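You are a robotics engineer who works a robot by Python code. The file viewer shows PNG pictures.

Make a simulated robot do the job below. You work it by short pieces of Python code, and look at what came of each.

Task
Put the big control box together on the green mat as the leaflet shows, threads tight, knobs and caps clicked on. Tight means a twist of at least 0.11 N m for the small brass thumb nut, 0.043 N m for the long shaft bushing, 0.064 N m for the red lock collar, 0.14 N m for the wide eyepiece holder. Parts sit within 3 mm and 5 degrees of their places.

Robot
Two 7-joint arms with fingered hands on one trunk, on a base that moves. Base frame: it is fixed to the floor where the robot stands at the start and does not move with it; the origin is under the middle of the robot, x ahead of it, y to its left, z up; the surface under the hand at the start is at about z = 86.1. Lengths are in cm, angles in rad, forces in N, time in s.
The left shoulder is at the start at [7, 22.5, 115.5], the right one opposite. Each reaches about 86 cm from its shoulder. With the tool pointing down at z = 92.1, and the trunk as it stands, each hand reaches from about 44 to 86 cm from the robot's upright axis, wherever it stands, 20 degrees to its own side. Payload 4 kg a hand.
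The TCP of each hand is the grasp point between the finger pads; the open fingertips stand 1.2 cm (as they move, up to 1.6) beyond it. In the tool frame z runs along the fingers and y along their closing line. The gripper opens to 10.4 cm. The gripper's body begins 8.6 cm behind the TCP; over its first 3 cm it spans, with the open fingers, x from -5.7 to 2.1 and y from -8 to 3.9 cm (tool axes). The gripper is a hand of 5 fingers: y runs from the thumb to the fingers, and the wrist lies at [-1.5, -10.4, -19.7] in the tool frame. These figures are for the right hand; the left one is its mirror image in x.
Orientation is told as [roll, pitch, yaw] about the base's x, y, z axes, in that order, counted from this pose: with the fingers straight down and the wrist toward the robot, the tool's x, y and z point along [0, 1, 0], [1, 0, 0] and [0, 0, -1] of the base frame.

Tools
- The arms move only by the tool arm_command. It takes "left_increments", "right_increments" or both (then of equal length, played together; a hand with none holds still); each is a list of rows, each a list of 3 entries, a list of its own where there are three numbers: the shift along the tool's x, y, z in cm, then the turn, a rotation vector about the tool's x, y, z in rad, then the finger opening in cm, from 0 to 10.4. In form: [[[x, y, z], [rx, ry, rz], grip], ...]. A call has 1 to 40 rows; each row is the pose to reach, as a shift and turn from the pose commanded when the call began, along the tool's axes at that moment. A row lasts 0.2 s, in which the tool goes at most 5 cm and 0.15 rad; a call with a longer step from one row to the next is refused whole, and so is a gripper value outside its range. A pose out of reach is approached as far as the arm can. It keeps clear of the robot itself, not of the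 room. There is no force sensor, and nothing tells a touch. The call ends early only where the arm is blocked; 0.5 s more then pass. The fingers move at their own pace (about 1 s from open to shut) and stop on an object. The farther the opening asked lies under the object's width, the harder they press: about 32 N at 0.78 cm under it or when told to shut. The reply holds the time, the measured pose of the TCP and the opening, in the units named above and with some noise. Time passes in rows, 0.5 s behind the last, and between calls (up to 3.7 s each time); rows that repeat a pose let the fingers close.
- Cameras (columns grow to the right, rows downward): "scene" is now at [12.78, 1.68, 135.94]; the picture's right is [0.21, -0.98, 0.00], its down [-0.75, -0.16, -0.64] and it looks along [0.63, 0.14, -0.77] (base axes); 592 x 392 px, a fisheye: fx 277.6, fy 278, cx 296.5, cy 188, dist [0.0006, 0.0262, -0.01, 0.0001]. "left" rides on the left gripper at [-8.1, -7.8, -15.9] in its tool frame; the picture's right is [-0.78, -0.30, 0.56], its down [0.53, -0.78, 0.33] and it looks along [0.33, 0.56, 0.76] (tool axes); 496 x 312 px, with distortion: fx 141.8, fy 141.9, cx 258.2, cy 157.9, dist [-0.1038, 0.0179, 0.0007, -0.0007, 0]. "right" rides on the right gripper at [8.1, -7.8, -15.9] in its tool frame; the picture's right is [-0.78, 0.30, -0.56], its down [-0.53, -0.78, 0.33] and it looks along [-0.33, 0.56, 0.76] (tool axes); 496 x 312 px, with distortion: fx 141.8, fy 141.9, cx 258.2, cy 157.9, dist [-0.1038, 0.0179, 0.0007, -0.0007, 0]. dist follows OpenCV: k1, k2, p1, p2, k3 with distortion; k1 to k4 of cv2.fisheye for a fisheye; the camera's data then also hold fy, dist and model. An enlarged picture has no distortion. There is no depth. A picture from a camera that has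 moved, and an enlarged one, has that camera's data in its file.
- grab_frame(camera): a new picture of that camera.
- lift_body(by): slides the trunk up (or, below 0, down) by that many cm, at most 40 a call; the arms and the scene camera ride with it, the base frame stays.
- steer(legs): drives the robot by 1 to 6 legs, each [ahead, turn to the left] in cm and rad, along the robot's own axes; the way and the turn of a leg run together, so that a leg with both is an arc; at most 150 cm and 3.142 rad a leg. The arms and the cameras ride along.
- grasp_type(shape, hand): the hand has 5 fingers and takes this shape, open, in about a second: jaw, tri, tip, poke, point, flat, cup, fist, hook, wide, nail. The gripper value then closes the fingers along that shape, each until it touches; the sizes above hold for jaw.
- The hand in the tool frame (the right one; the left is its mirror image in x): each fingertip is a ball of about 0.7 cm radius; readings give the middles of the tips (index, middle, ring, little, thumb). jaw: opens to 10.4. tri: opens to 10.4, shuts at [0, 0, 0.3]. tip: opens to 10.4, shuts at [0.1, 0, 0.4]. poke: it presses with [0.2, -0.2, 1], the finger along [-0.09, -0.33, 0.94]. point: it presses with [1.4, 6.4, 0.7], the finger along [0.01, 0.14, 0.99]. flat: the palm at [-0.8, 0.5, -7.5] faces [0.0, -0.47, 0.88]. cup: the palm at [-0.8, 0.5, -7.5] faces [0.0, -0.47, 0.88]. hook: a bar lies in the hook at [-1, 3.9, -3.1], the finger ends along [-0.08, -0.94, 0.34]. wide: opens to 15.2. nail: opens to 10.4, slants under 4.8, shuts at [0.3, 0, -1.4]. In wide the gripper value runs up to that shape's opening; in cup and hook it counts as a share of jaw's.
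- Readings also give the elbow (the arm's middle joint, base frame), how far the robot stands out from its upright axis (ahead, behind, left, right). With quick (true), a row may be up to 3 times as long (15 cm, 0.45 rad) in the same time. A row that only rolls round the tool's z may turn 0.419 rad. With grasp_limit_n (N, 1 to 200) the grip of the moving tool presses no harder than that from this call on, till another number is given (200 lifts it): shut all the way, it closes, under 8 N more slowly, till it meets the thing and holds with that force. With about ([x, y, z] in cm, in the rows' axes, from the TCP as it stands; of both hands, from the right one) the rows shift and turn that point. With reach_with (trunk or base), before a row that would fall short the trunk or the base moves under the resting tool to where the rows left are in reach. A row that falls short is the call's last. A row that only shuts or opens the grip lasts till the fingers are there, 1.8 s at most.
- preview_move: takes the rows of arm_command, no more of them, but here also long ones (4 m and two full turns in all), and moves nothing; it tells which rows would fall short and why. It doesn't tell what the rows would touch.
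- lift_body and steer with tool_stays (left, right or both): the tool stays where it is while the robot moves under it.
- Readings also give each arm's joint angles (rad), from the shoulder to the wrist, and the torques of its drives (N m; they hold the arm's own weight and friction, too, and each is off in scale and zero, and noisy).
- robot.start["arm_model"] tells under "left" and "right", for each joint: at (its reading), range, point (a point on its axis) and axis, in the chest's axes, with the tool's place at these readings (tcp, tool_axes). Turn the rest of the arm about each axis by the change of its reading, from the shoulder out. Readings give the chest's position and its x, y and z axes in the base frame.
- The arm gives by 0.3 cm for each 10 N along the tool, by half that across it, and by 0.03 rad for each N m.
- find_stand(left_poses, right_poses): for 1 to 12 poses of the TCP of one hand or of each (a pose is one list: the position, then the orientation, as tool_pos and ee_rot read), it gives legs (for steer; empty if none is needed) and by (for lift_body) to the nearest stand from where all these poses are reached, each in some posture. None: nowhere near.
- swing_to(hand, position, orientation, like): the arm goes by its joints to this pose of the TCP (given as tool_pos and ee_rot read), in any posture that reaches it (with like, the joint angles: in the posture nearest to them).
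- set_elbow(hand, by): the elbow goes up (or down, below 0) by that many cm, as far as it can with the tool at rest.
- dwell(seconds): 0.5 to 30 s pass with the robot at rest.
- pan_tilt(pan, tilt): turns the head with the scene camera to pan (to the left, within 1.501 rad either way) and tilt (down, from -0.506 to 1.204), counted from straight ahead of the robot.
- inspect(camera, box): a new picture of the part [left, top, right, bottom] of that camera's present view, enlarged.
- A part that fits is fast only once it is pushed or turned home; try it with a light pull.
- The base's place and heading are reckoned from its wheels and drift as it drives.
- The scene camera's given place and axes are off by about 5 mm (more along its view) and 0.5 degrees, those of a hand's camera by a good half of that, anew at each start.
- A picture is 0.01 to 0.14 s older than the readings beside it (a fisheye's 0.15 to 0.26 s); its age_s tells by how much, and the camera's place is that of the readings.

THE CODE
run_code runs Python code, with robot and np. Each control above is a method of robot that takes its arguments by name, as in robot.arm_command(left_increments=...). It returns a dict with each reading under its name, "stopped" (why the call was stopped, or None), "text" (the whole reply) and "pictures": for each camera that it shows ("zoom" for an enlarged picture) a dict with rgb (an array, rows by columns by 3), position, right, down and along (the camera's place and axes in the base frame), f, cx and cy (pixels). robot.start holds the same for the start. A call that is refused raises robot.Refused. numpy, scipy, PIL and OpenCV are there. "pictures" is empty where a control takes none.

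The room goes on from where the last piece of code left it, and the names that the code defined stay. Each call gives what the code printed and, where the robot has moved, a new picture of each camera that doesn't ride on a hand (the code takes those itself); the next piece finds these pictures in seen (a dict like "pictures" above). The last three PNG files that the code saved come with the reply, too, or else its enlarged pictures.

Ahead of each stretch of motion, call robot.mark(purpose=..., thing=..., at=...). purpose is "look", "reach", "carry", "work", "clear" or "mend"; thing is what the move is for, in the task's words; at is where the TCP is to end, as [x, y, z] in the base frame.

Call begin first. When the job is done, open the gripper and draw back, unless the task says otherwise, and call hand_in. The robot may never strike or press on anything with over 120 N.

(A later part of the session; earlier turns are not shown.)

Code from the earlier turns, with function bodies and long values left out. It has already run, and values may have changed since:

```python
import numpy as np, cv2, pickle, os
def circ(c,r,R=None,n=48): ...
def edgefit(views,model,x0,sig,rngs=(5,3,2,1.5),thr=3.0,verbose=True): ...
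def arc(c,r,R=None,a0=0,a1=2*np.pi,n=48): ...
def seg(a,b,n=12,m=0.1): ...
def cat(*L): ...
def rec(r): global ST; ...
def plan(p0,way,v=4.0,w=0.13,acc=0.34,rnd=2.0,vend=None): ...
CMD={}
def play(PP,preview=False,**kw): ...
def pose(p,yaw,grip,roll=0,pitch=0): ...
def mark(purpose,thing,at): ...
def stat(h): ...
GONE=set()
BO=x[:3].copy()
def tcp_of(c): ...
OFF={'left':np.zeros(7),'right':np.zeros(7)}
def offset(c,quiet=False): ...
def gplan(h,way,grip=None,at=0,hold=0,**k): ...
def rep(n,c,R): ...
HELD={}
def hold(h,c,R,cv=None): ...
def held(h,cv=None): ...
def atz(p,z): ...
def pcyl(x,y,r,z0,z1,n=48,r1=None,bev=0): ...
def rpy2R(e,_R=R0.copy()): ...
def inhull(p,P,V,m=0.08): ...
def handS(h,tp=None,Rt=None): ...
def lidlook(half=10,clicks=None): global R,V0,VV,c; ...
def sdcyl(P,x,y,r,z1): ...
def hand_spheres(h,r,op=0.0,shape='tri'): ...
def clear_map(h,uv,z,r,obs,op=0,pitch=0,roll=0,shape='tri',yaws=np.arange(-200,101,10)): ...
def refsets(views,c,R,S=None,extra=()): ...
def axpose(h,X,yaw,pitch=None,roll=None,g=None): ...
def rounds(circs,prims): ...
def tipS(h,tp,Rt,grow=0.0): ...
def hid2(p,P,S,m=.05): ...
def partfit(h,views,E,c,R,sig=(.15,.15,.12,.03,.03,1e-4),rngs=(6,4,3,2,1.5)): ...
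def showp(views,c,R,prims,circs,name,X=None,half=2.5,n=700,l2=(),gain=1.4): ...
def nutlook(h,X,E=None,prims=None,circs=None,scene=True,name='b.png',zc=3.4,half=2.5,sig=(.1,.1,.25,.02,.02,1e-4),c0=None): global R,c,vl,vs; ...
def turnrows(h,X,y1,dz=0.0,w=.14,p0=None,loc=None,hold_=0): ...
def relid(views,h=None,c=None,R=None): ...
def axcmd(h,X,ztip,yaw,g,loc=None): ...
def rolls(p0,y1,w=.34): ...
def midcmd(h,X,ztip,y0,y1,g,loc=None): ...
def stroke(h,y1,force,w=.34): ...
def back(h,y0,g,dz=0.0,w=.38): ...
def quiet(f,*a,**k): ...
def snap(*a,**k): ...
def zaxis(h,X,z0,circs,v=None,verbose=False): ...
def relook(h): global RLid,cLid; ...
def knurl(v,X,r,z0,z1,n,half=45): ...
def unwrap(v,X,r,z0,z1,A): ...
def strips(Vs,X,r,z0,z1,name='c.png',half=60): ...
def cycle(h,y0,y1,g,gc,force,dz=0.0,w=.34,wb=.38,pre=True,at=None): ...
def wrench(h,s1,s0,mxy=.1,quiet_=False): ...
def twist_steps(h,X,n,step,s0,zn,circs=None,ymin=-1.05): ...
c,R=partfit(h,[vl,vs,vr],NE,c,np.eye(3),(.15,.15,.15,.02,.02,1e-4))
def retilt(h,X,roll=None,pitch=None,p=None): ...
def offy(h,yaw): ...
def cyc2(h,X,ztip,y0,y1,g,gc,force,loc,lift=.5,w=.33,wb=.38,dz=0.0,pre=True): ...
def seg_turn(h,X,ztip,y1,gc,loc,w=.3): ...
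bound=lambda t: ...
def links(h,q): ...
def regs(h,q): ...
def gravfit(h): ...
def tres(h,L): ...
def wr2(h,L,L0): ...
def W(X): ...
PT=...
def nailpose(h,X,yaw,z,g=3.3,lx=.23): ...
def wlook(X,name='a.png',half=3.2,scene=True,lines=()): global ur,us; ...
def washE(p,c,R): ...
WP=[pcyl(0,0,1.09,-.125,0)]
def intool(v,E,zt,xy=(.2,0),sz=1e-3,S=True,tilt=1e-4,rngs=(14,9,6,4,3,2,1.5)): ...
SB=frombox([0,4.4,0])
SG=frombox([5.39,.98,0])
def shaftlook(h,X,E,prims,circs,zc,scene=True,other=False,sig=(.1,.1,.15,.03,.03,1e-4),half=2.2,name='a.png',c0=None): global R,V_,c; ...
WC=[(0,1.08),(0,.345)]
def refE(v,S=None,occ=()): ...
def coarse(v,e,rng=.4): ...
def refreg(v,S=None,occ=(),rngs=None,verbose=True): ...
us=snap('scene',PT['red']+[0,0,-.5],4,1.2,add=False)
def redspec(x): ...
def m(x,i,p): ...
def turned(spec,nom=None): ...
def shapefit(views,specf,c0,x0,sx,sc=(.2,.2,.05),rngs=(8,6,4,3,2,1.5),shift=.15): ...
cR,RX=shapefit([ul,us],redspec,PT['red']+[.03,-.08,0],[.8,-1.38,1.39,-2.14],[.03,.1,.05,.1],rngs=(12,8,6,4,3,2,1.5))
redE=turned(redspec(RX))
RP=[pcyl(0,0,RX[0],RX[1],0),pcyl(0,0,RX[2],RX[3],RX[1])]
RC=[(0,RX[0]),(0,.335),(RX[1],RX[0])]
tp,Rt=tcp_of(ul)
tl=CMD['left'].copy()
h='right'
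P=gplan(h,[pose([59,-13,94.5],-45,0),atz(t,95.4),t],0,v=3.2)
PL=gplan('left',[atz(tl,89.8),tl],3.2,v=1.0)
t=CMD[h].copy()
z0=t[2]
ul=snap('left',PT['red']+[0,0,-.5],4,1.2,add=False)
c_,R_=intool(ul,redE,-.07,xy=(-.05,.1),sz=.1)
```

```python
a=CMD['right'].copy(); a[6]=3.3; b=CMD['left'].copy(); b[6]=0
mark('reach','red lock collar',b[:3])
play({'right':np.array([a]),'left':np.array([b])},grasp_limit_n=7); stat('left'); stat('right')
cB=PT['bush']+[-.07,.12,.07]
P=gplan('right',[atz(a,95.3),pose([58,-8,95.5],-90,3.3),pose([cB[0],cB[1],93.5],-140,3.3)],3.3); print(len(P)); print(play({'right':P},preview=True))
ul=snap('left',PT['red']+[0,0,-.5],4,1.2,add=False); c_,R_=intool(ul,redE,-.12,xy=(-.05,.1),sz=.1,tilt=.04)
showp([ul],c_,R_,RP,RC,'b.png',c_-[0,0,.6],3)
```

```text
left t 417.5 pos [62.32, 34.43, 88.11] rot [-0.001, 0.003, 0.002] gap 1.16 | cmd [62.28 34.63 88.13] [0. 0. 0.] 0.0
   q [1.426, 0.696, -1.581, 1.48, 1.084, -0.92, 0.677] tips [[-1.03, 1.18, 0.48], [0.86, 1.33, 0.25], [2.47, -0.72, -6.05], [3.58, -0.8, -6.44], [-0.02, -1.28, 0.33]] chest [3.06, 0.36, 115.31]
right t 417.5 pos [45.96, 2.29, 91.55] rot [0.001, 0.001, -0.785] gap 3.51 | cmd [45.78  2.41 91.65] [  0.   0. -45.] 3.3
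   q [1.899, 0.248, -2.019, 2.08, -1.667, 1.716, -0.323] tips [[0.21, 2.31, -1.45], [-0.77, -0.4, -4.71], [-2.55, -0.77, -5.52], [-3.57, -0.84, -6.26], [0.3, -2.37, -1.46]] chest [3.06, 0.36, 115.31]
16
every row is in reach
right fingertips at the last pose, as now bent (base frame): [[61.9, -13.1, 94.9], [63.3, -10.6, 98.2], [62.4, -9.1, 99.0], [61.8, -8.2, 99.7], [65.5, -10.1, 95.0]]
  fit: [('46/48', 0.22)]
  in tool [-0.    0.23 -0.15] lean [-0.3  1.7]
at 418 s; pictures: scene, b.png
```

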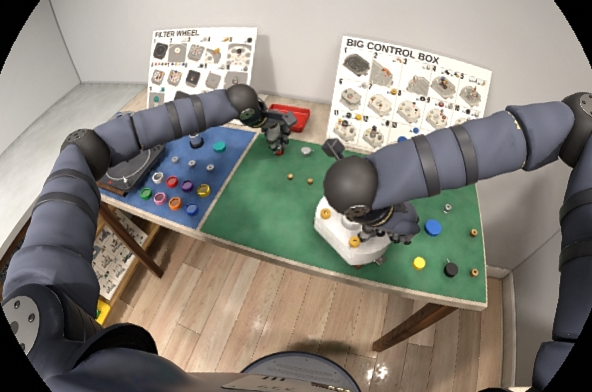

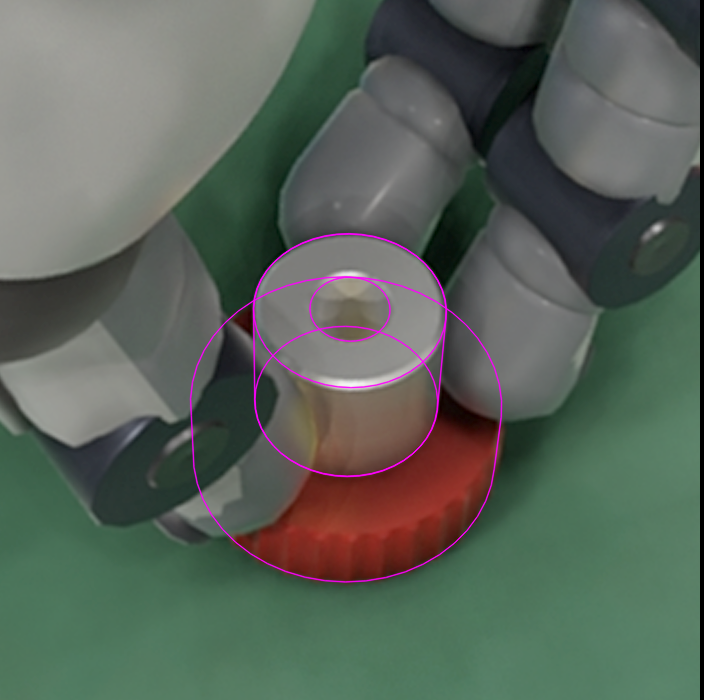

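```python
hold('left',c_,np.eye(3),ul); GONE.add('red'); h='left'; OFF[h]=np.r_[.08,-.25,0,0,0,0,0]
t=axpose(h,SG+[0,0,5.95],60); print(t)
PL=gplan(h,[atz(CMD[h],92),pose([56,23,98],20,0),atz(t,98),t],0,v=3.6); PL=np.vstack([[CMD[h]]*5,PL]); print(len(PL))
print(play({'right':P,'left':PL},preview=True))
mark('carry','red lock collar',t[:3]); play({'right':P,'left':PL}); stat('left'); stat('right')
MOUNT=[pcyl(SB[0],SB[1],.4,BO[2]+2,BO[2]+3.4)]
shaftlook(h,SG,redE,RP,RC,4.3,scene=True,half=2.8,sig=(.1,.1,.1,.04,.04,1e-4))
```

```text
[45.9   2.77 95.92  0.    0.    1.05  0.  ]
19
every row is in reach
left fingertips at the last pose, as now bent (base frame): [[47.3, 3.2, 95.5], [45.8, 4.3, 95.6], [43.4, 3.3, 101.9], [42.4, 3.8, 102.4], [45.2, 1.6, 95.6]]
right fingertips at the last pose, as now bent (base frame): [[61.9, -13.1, 94.9], [63.3, -10.6, 98.2], [62.4, -9.1, 99.0], [61.8, -8.2, 99.7], [65.5, -10.1, 95.0]]
left t 421.8 pos [45.98, 2.69, 95.84] rot [0.001, 0.001, 1.046] gap 1.02 | cmd [45.9   2.77 95.92] [ 0.  0. 60.] 0.0
   q [1.751, -0.175, -1.703, 1.656, 1.388, -1.943, 2.548] tips [[-0.83, 1.25, 0.39], [0.88, 1.22, 0.29], [2.54, -0.5, -6.52], [3.73, -0.5, -6.93], [-0.02, -1.28, 0.33]] chest [3.06, 0.42, 115.26]
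right t 421.8 pos [63.56, -11.54, 93.5] rot [-0.006, -0.003, -2.443] gap 3.46 | cmd [ 63.5  -11.46  93.5 ] [   0.    0. -140.] 3.3
   q [1.81, 0.422, -2.159, 1.058, -1.075, 1.92, 0.07] tips [[0.21, 2.31, -1.45], [-0.77, -0.4, -4.71], [-2.55, -0.77, -5.52], [-3.57, -0.84, -6.26], [0.13, -2.42, -1.52]] chest [3.06, 0.42, 115.26]
  fit: [('137/151', 0.13)]
  cams [([0.01, -0.01, -0.0], [0.3, 1.0, -0.3])]
  reg left [ 0.06 -0.02 -0.02] [ 0.07 -0.04 -0.12] [ 2.   1.1 -0.3]
  fit: [('287/344', 0.19)]
  cams [([0.01, -0.01, -0.0], [0.3, 0.1, -0.2])]
  reg scene [ 0.01 -0.15 -0.  ] [ 0.06 -0.15  0.14] [ 0.4  2.1 -1.1]
left seen-cmd [ 0.27 -0.34 -0.09] [ 0.22 -0.01 -0.08]  raw-cmd [ 0.21 -0.33  0.  ] [ 0.1   0.06 -0.07]
pred [5.39 1.19 5.86]
  fit: [('32/44', 0.46), ('27/43', 0.43)]
fit box pos [5.51 1.29 6.05] yaw 175.28 lean (u,v) deg [-2.    2.12]
off axis [ 0.23 -0.24  6.05]
at 422 s; pictures: scene, a.png
```

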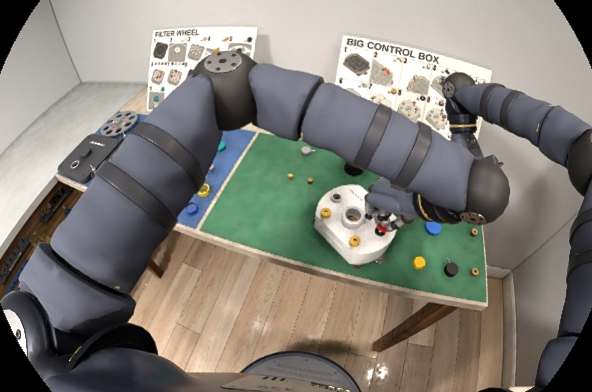

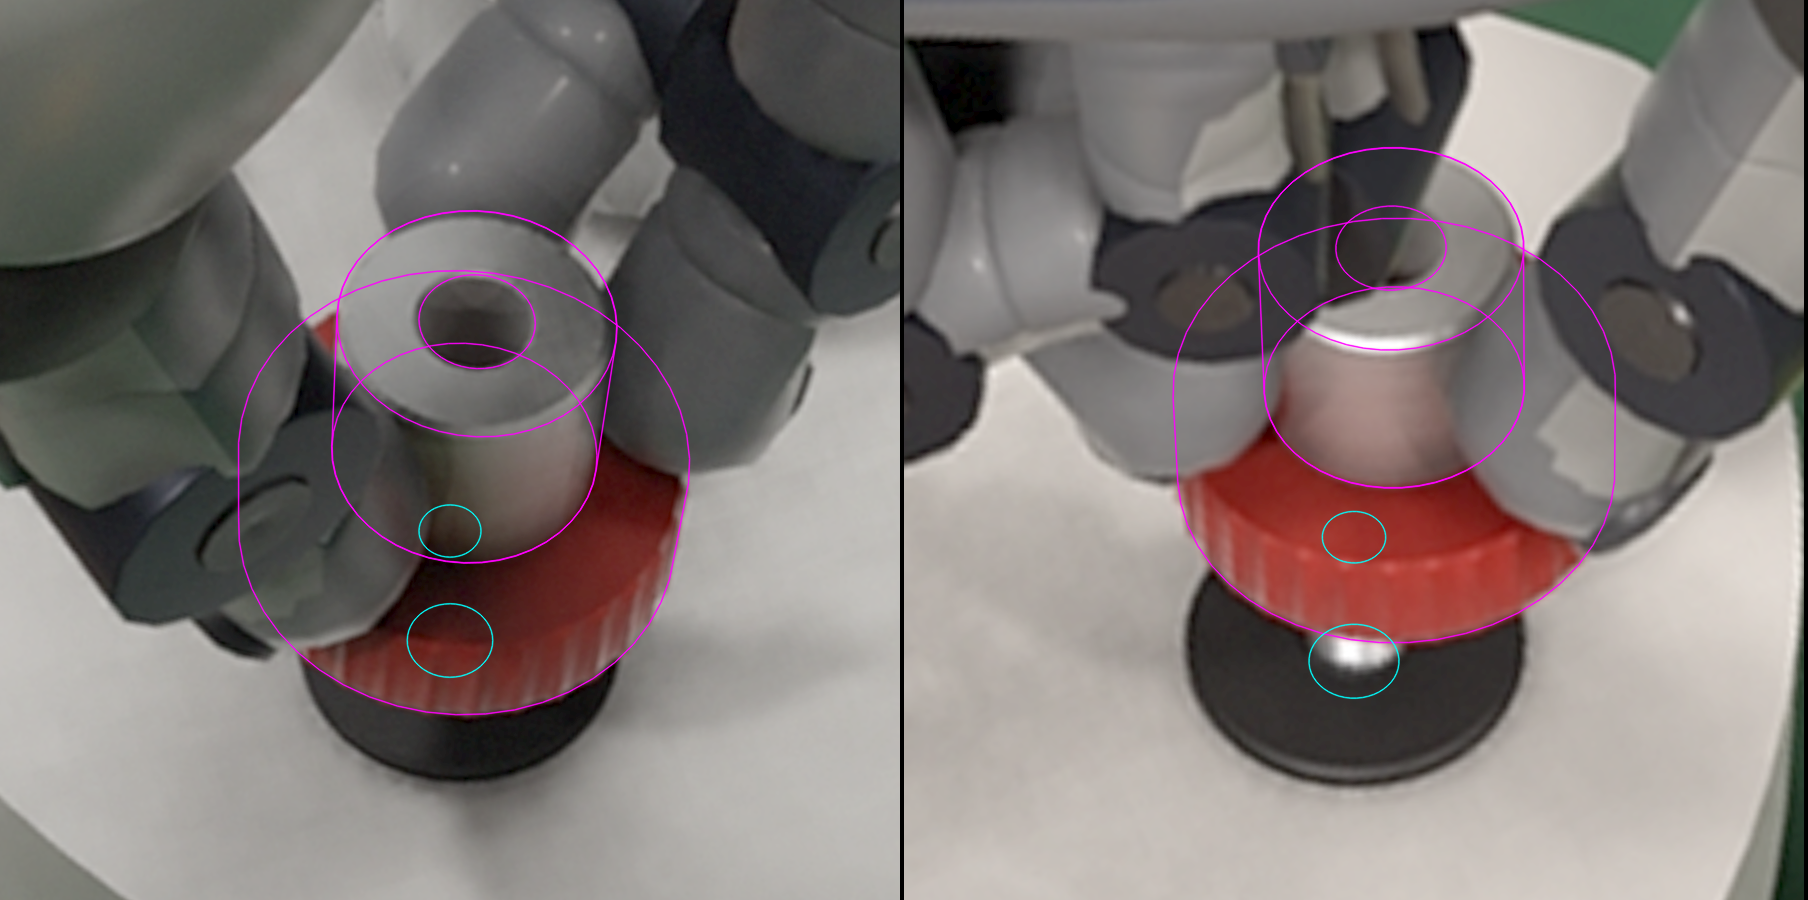

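```python
for it in range(2): c,R=partfit(h,V_,redE,c,R,(.1,.1,.1,.05,.05,1e-4),rngs=(4,3,2,1.5)); rep('fit',c,R)
occ=[P@R.T+c for P in RP]
def washfit(views,X,occ,S=None):
    def m(x,i,p):
        a=np.arctan2(*(p['position']-X)[1::-1]); e=arc([0,0,2.01],1.085,None,a-1.7,a+1.7,40); ok=np.ones(40,bool)
        for V in occ: ok&=~inhull(p,e[0]+X,V)
        if S is not None: ok&=~hid2(p,e[0]+X,S)
        return [q[ok]+X+[x[0],x[1],0] for q in e]
    return edgefit(views,m,[0,0],[.15,.15],rngs=(6,4,3,2,1.5))
for v in V_: print(v['cam'],washfit([v],SG,occ).round(3))
try:
    v3=refreg(snap('right',BO+[0,0,2],12,1.2,add=False),handS('left'),occ); 
    showp(V_+[v3],c,R,RP,RC,'a.png',SG+[0,0,4.3],2.8,n=620,l2=[circ(SG+[0,0,3.37],.2),circ(SG+[0,0,2.01],1.085)],gain=1.6)
except Exception as e: print(e)
print(c+R@[0,0,-2.15]-SG)
```

```text
fit: [('30/52', 0.5), ('24/40', 0.32)]
fit box pos [5.51 1.29 6.05] yaw 175.29 lean (u,v) deg [-2.01  2.29]
  fit: [('31/52', 0.48), ('24/40', 0.35)]
fit box pos [5.51 1.29 6.05] yaw 175.29 lean (u,v) deg [-1.95  2.23]
  fit: [('30/30', 0.09)]
left [0.07 0.01]
  fit: [('40/40', 0.06)]
scene [ 0.1  -0.01]
  fit: [('70/295', 0.14)]
  cams [([-0.01, 0.0, 0.01], [-0.2, -0.2, -0.1])]
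  reg right [ 0.05  0.04 -0.03] [-0.12  0.24 -0.16] [-0.2 -0.2 -0.1]
[ 0.12 -0.27  3.9 ]
at 422 s; pictures: a.png
```

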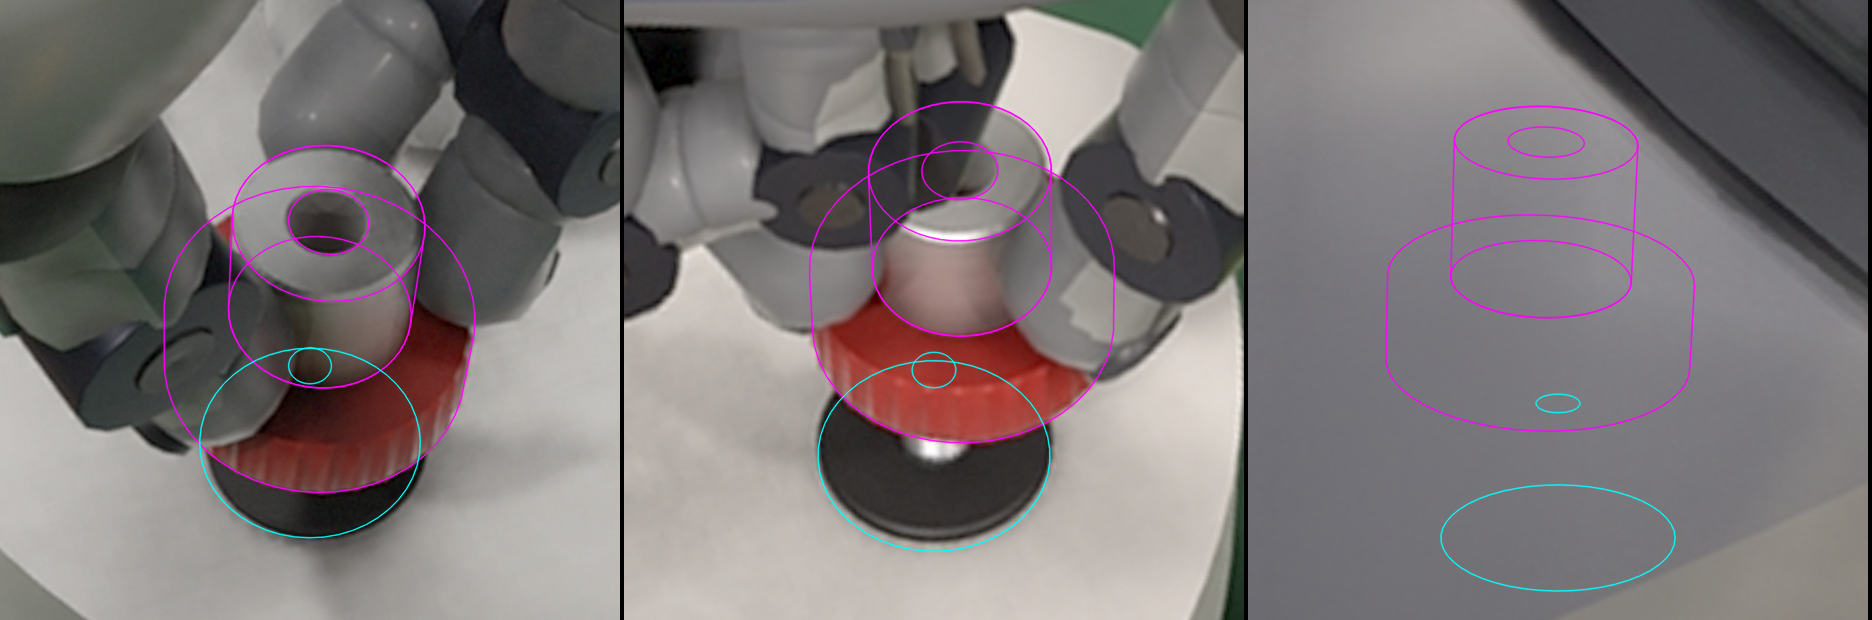

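```python
SG=SG+[.07,-.02,0]; SB=SB+[.06,-.03,0]; hold(h,c,R,V_[0]); print(HELD[h][0])
t=CMD[h].copy(); t[:3]+=[-.06,.24,-.4]; play({h:np.array([t,t])})
shaftlook(h,SG,redE,RP,RC,4.3,scene=True,half=2.5,sig=(.08,.08,.08,.03,.03,1e-4)); print('bottom',c+R@[0,0,-2.15]-SG)
occ=[P@R.T+c for P in RP]
for v in V_: print(v['cam'],washfit([v],SG,occ).round(3))
```

```text
[-0.11  0.11 -0.34]
  fit: [('140/155', 0.13)]
  cams [([0.04, -0.01, 0.0], [0.4, 2.1, 0.0])]
  reg left [ 0.03 -0.05 -0.04] [ 0.11 -0.05 -0.03] [0.4 2.2 2.3]
  fit: [('292/334', 0.18)]
  cams [([0.0, 0.0, 0.0], [0.2, 0.1, -0.3])]
  reg scene [ 0.03 -0.12  0.02] [ 0.1  -0.11  0.15] [ 0.2  2.5 -0.5]
left seen-cmd [ 0.27 -0.28 -0.03] [ 0.21  0.04 -0.16]  raw-cmd [ 0.23 -0.22 -0.01] [ 0.09 -0.01 -0.29]
pred [5.26 1.11 5.71]
  fit: [('23/47', 0.38), ('26/40', 0.5)]
fit box pos [5.33 1.05 5.72] yaw 175.16 lean (u,v) deg [-4.56  1.43]
off axis [0.02 0.04 5.71]
bottom [-0.1  -0.09  3.57]
  fit: [('33/33', 0.06)]
left [-0.01  0.03]
  fit: [('37/37', 0.05)]
scene [0.03 0.01]
at 422 s; pictures: scene, a.png
```

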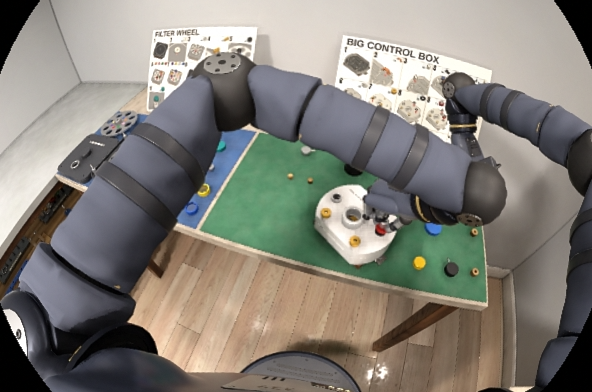

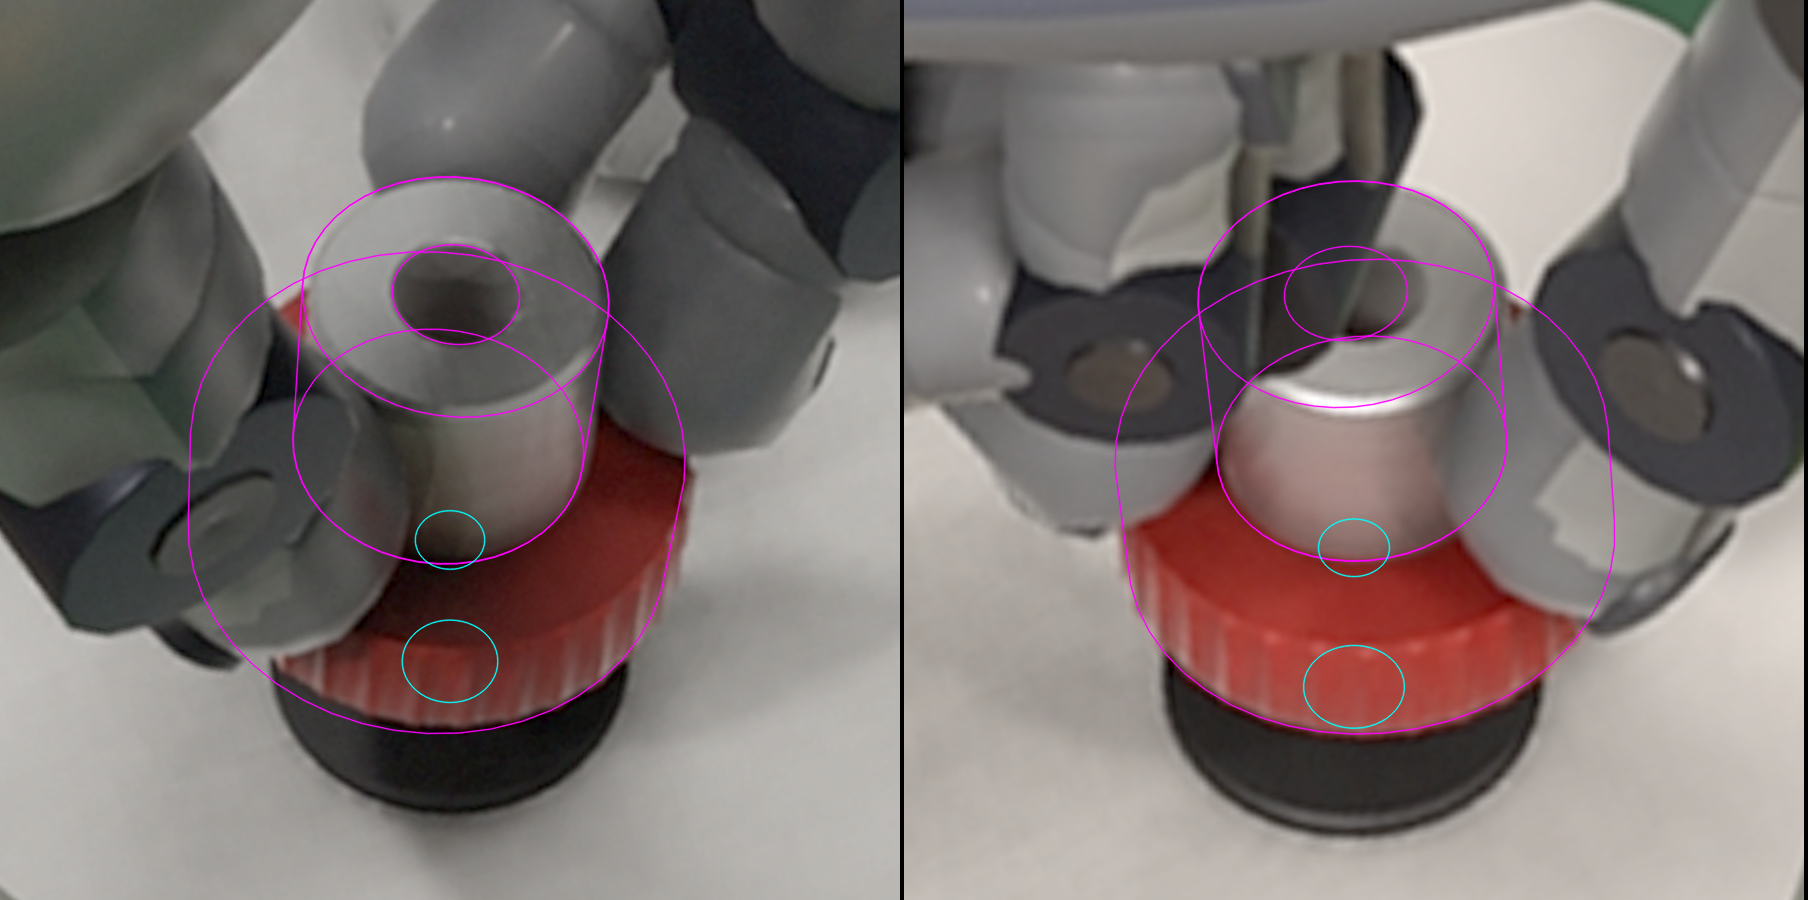

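```python
def redview(v):
    u=dict(v); a=v['rgb'].astype(np.float32); r=np.clip((a[...,0]-a[...,1])/(a.sum(2)+40)*500,0,255).astype(np.uint8); u['rgb']=np.dstack([r]*3); u['red']=True; return u
redF=turned(([(RX[3],1.385,-1.2,1.2),(RX[1],RX[0],-.7,.7)],[(1.395,RX[3]+.08,RX[1]-.08)]))
redT=turned(([(-.03,RX[0]-.005,1.6,4.7),(-.01,.335,-1.3,1.3)],[]))
def redfit(h,views,c,R,sig=(.1,.1,.1,.03,.03,1e-4)):
    VV=[views[0]]+[redview(v) for v in views]
    return partfit(h,VV,lambda p,c,R:(redF if p.get('red') else redT)(p,c,R),c,R,sig,rngs=(5,3,2,1.5))
c,R=redfit(h,V_,SG+[.03,-.03,5.65],np.eye(3)); rep('fit',c,R); print('top',c-SG,'bottom',c+R@[0,0,-2.15]-SG)
showp(V_,c,R,RP,RC,'a.png',SG+[0,0,4.3],2.5,n=900,gain=1.6)
```

```text
fit: [('14/22', 0.69), ('23/29', 0.37), ('10/26', 0.86)]
fit box pos [5.32 1.05 5.72] yaw 115.36 lean (u,v) deg [-2.31  1.2 ]
top [0.02 0.05 5.72] bottom [-0.06 -0.01  3.57]
at 422 s; pictures: a.png
```

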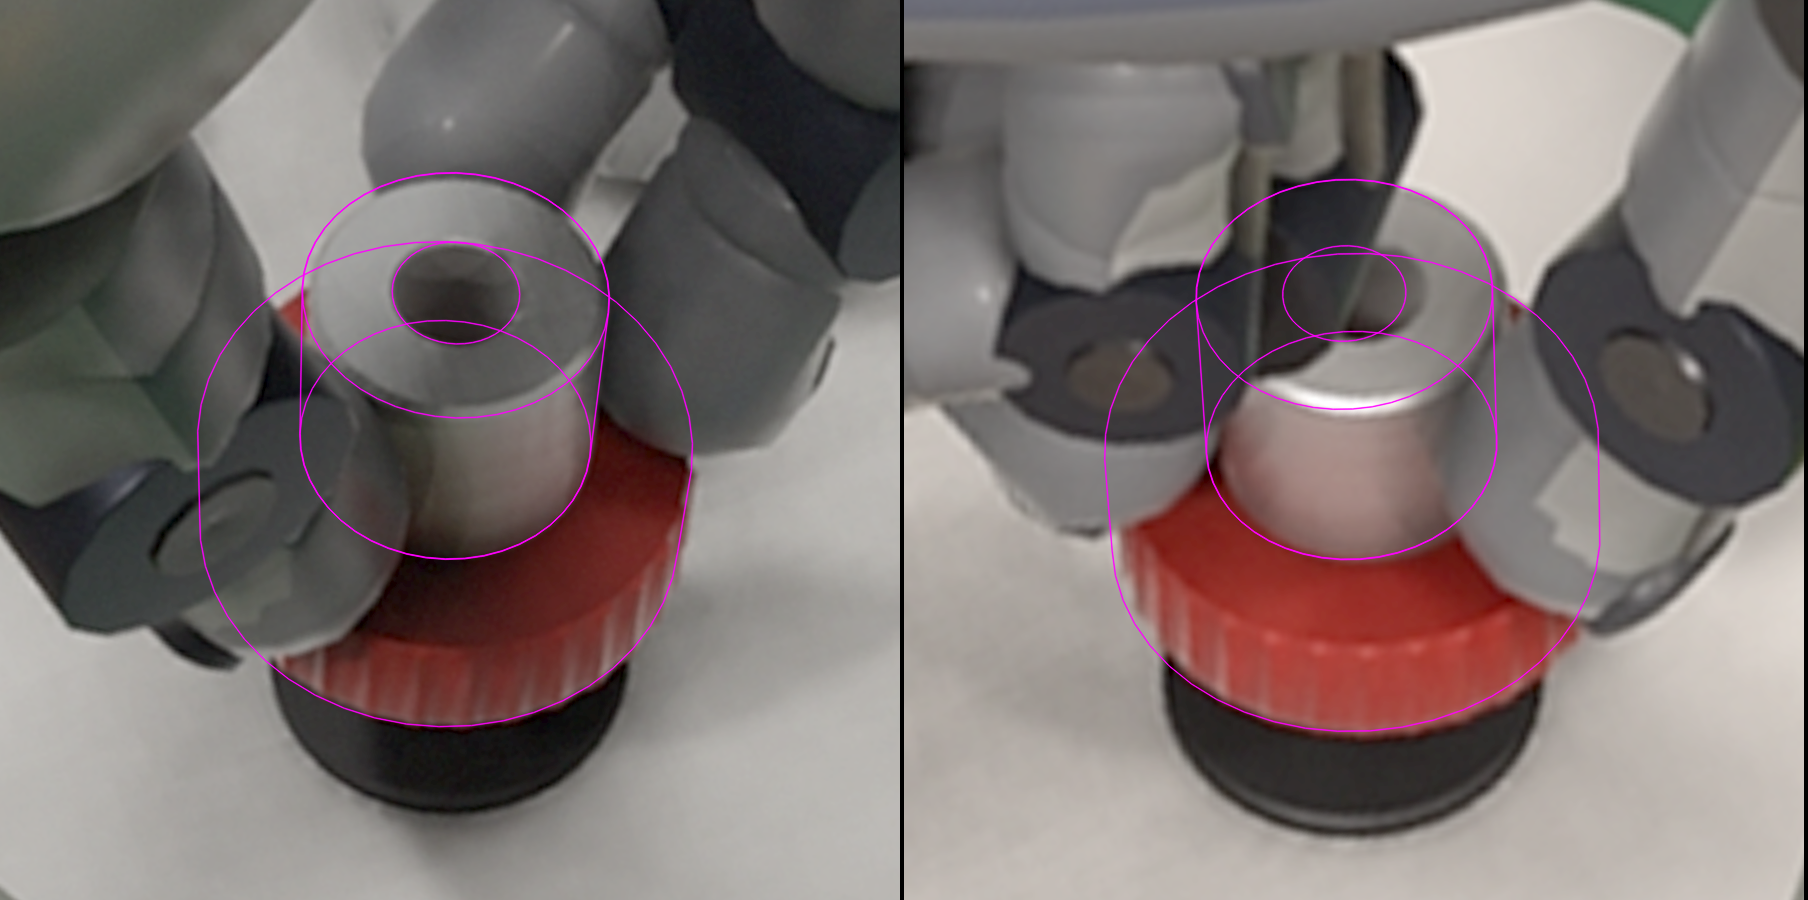

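```python
sL0=dict(ST); hold(h,c+[0,-.07,-.05],R,V_[0]); t=CMD[h].copy(); t[:3]+=[.04,.07,0]; z0=t[2]
play({h:np.array([atz(t,z0-d) for d in (.08,.3,.55,.8)])}); stat(h); wr2(h,ST,sL0)
def redlook(h='left',scene=True,name='a.png'):
    global V_,c,R
    v=snap(h,BO+[1.5,-1.5,2],11,1.2,add=False); S=handS(h,*tcp_of(v)); c,R=held(h,v); occ=[P@R.T+c for P in RP]
    v=refreg(v,S,occ,verbose=False); V_=[v]
    if scene: V_.append(refreg(snap('scene',BO+[0,0,2],12,1.2,add=False),S,occ,verbose=False))
    offset(v); c,R=held(h,v); print('pred',(c-SG).round(2))
    c,R=redfit(h,V_,c,R); print('top',c-SG,'bottom',c+R@[0,0,-2.15]-SG)
    showp(V_,c,R,RP,RC,name,SG+[0,0,3.8],2.5,n=900,gain=1.6)
redlook()
```

```text
left t 423.5 pos [45.78, 3.04, 94.8] rot [0.002, 0.0, 1.043] gap 1.17 | cmd [45.88  3.08 94.72] [ 0.  0. 60.] 0.0
   q [1.731, -0.164, -1.723, 1.674, 1.372, -1.93, 2.56] tips [[-0.78, 1.11, 0.38], [0.88, 1.22, 0.29], [2.53, -0.47, -6.2], [3.61, -0.75, -6.66], [0.06, -1.39, 0.36]] chest [3.05, 0.38, 115.26]
  F tool [ 0.7 -0.1  1. ] Mz 0.046 +- 0.065 res [-0.2  1.1  0.4  0.1  0.1  0.1 -0.1]
left seen-cmd [ 0.12 -0.31  0.06] [ 0.29  0.07 -0.17]  raw-cmd [ 0.12 -0.24  0.01] [ 0.1   0.04 -0.26]
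pred [-0.1   0.02  4.95]
  fit: [('19/21', 0.21), ('20/28', 0.25), ('7/25', 0.84)]
top [-0.12  0.2   4.83] bottom [-0.07 -0.06  2.69]
at 424 s; pictures: scene, a.png
```

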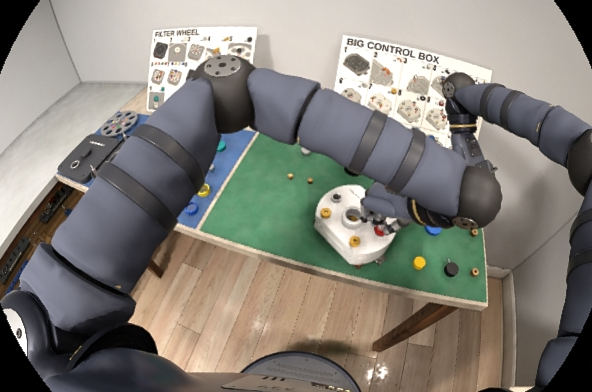

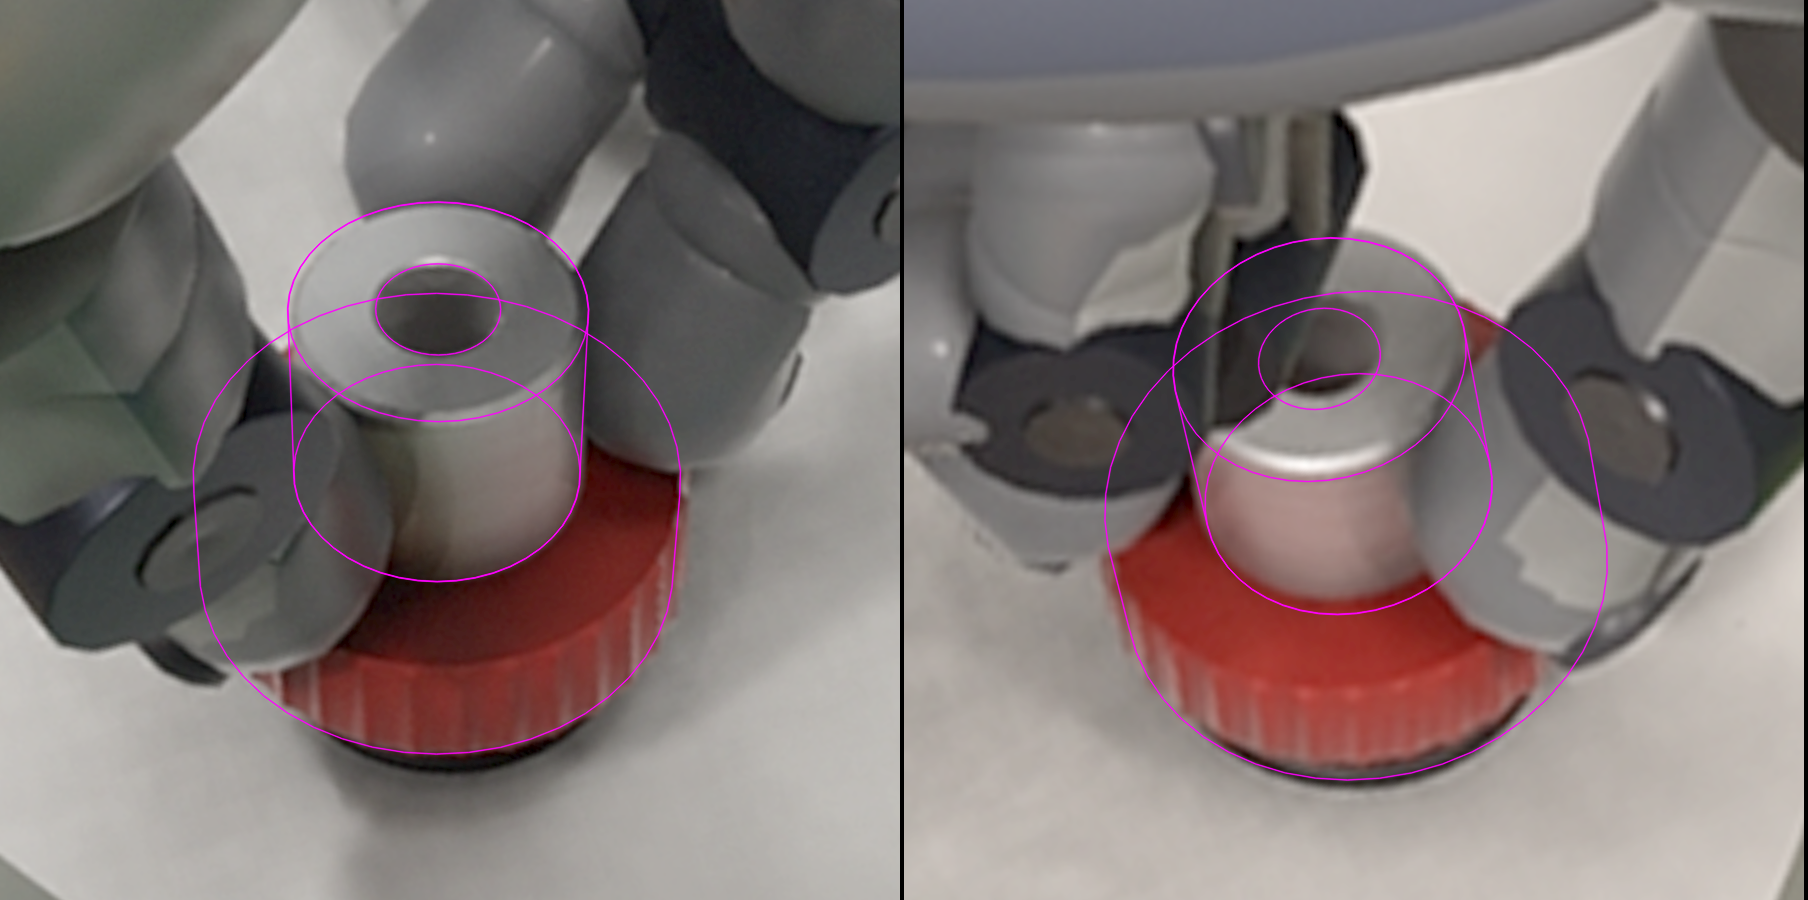

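```python
t=CMD[h].copy(); t[:3]+=[.08,-.16,0]; z0=t[2]
play({h:np.array([atz(t,z0-d) for d in (.0,.15,.35)])}); stat(h); wr2(h,ST,sL0); redlook()
```

```text
left t 424.6 pos [45.91, 2.89, 94.78] rot [-0.001, -0.003, 1.045] gap 1.01 | cmd [45.96  2.92 94.37] [ 0.  0. 60.] 0.0
   q [1.73, -0.171, -1.724, 1.663, 1.367, -1.93, 2.559] tips [[-0.92, 1.17, 0.34], [0.88, 1.22, 0.29], [2.53, -0.47, -6.2], [3.57, -0.7, -6.78], [0.09, -1.32, 0.29]] chest [2.99, 0.43, 115.11]
  F tool [ 1.6 -0.1  8.5] Mz 0.087 +- 0.067 res [ 0.2  1.1  0.6 -1.3  0.7  0.3 -0.3]
left seen-cmd [ 0.18 -0.28  0.34] [ 0.14 -0.19 -0.09]  raw-cmd [-0.03 -0.24  0.42] [-0.08 -0.27 -0.07]
pred [ 0.05 -0.11  4.89]
  fit: [('19/22', 0.27), ('16/29', 0.61), ('10/24', 0.61)]
top [0.05 0.03 4.76] bottom [-0.06 -0.02  2.62]
at 425 s; pictures: scene, a.png
```

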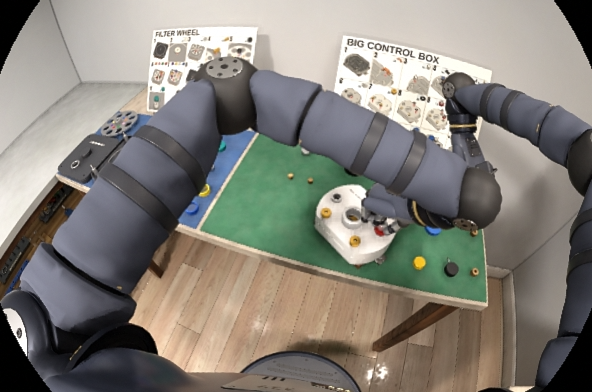

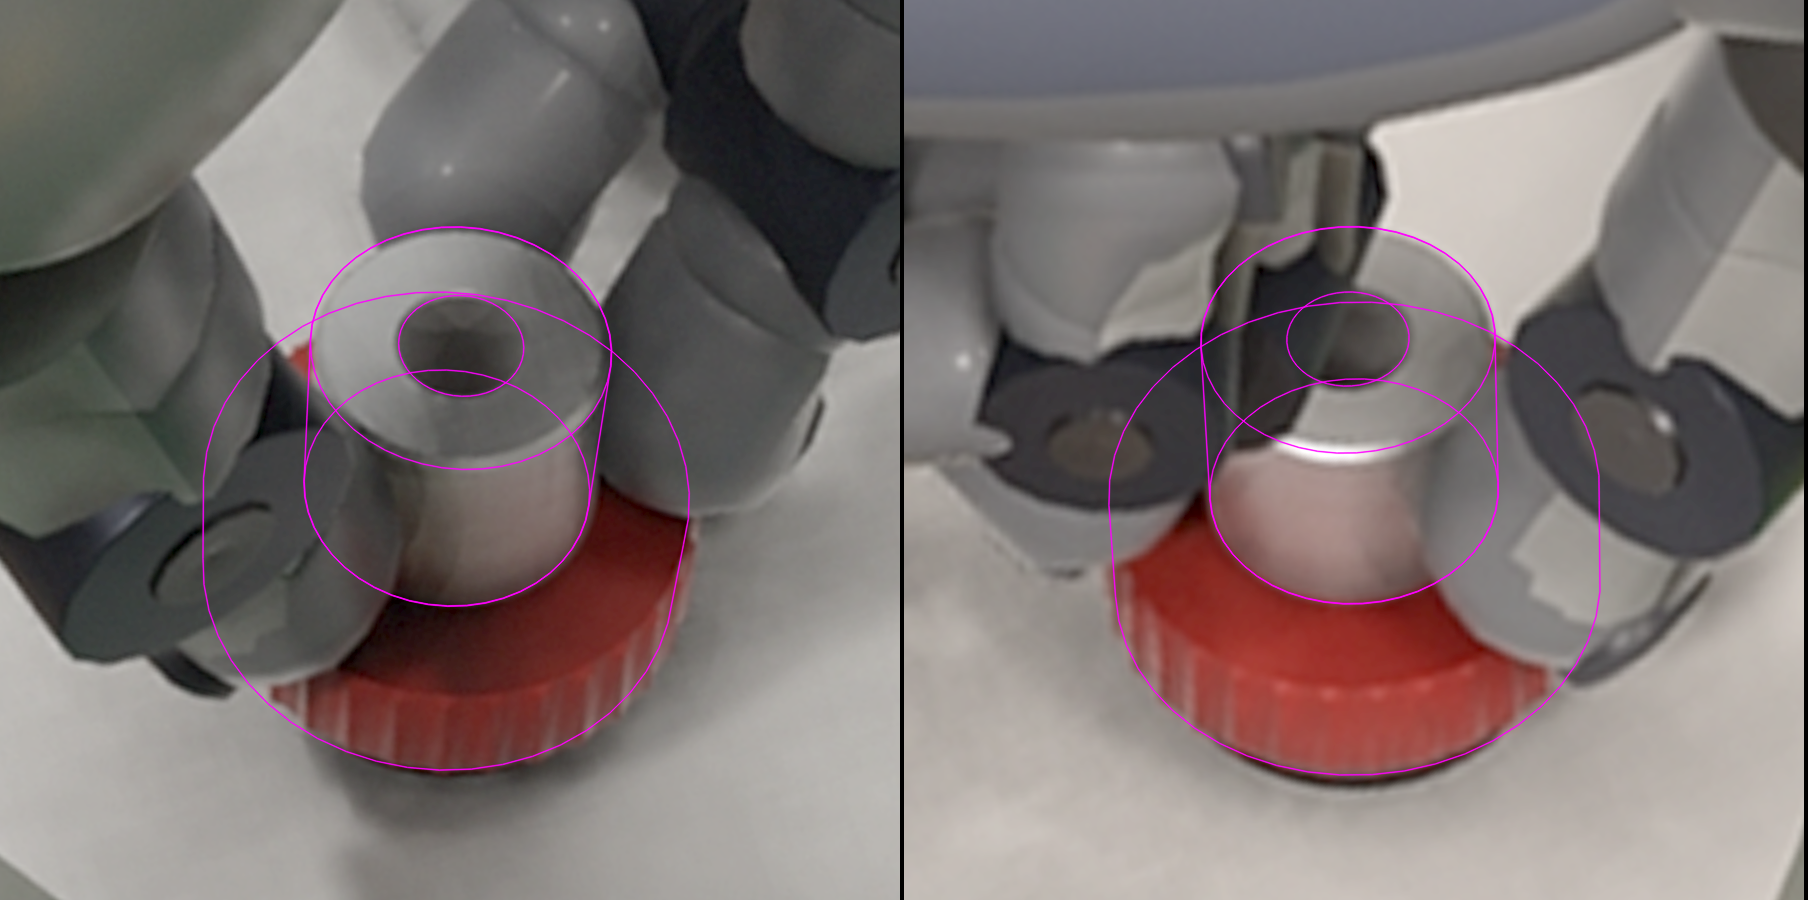

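```python
p0=CMD[h].copy(); p0[2]+=.2; p0[0]-=.02
tp=p0[:3]+offy(h,60)+[.09,-.02,0]; print('axis in tool',rpy2R(p0[3:6]).T@(SG-tp))
LOCR=np.array([-.08,.14,0])
Y=np.degrees(plan(np.r_[0,0,0,0,0,np.radians(60),0],[np.r_[0,0,0,0,0,np.radians(-170),0]],w=.25,acc=.4)[:,5])
rows=np.array([axcmd(h,SG,0,y,0,LOCR) for y in Y]); rows[:,2]=p0[2]-.05*np.linspace(0,1,len(Y))
d=p0[:2]-axcmd(h,SG,0,60,0,LOCR)[:2]; print(d); rows[:,:2]+=d*np.clip(1-np.arange(len(Y))/7,0,1)[:,None]
print(len(rows),play({h:rows},preview=True))
```

```text
axis in tool [-0.01  0.07  4.45]
[0.01 0.04]
18 every row is in reach
left fingertips at the last pose, as now bent (base frame): [[44.9, 3.4, 94.1], [45.1, 1.6, 94.2], [47.1, 0.3, 100.7], [47.4, -0.7, 101.3], [47.4, 2.8, 94.2]]
at 425 s; pictures: scene
```

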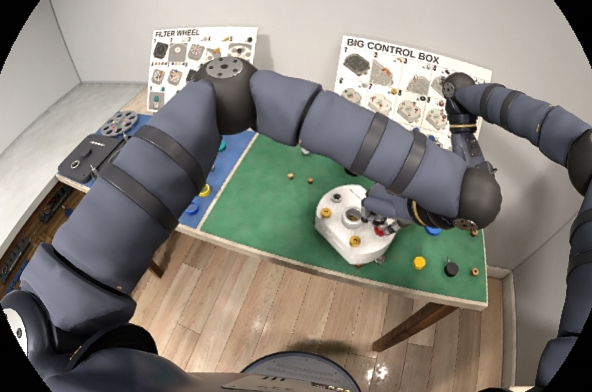

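```python
hold(h,c,R,V_[0]); mark('work','red lock collar',rows[-1,:3]); play({h:rows},quick=True); stat(h); redlook()
```

```text
left t 428.7 pos [46.14, 2.69, 94.8] rot [0.004, -0.005, -2.972] gap 0.87 | cmd [46.15  2.79 94.52] [   0.    0. -170.] 0.0
   q [1.525, -0.115, -1.55, 1.087, 2.119, -1.841, -1.951] tips [[-0.92, 1.17, 0.34], [0.93, 1.13, 0.29], [2.5, -0.5, -6.57], [3.7, -0.51, -6.98], [-0.07, -1.11, 0.22]] chest [2.94, 0.37, 115.81]
left seen-cmd [ 0.13 -0.2   0.22] [ 0.36 -0.15 -0.18]  raw-cmd [ 0.19 -0.15  0.2 ] [ 0.35 -0.17 -0.23]
pred [ 0.01 -0.1   4.79]
  fit: [('14/18', 0.42), ('27/27', 0.19), ('9/10', 0.11)]
top [-0.08 -0.09  4.71] bottom [-0.06 -0.07  2.56]
at 429 s; pictures: scene, a.png
```

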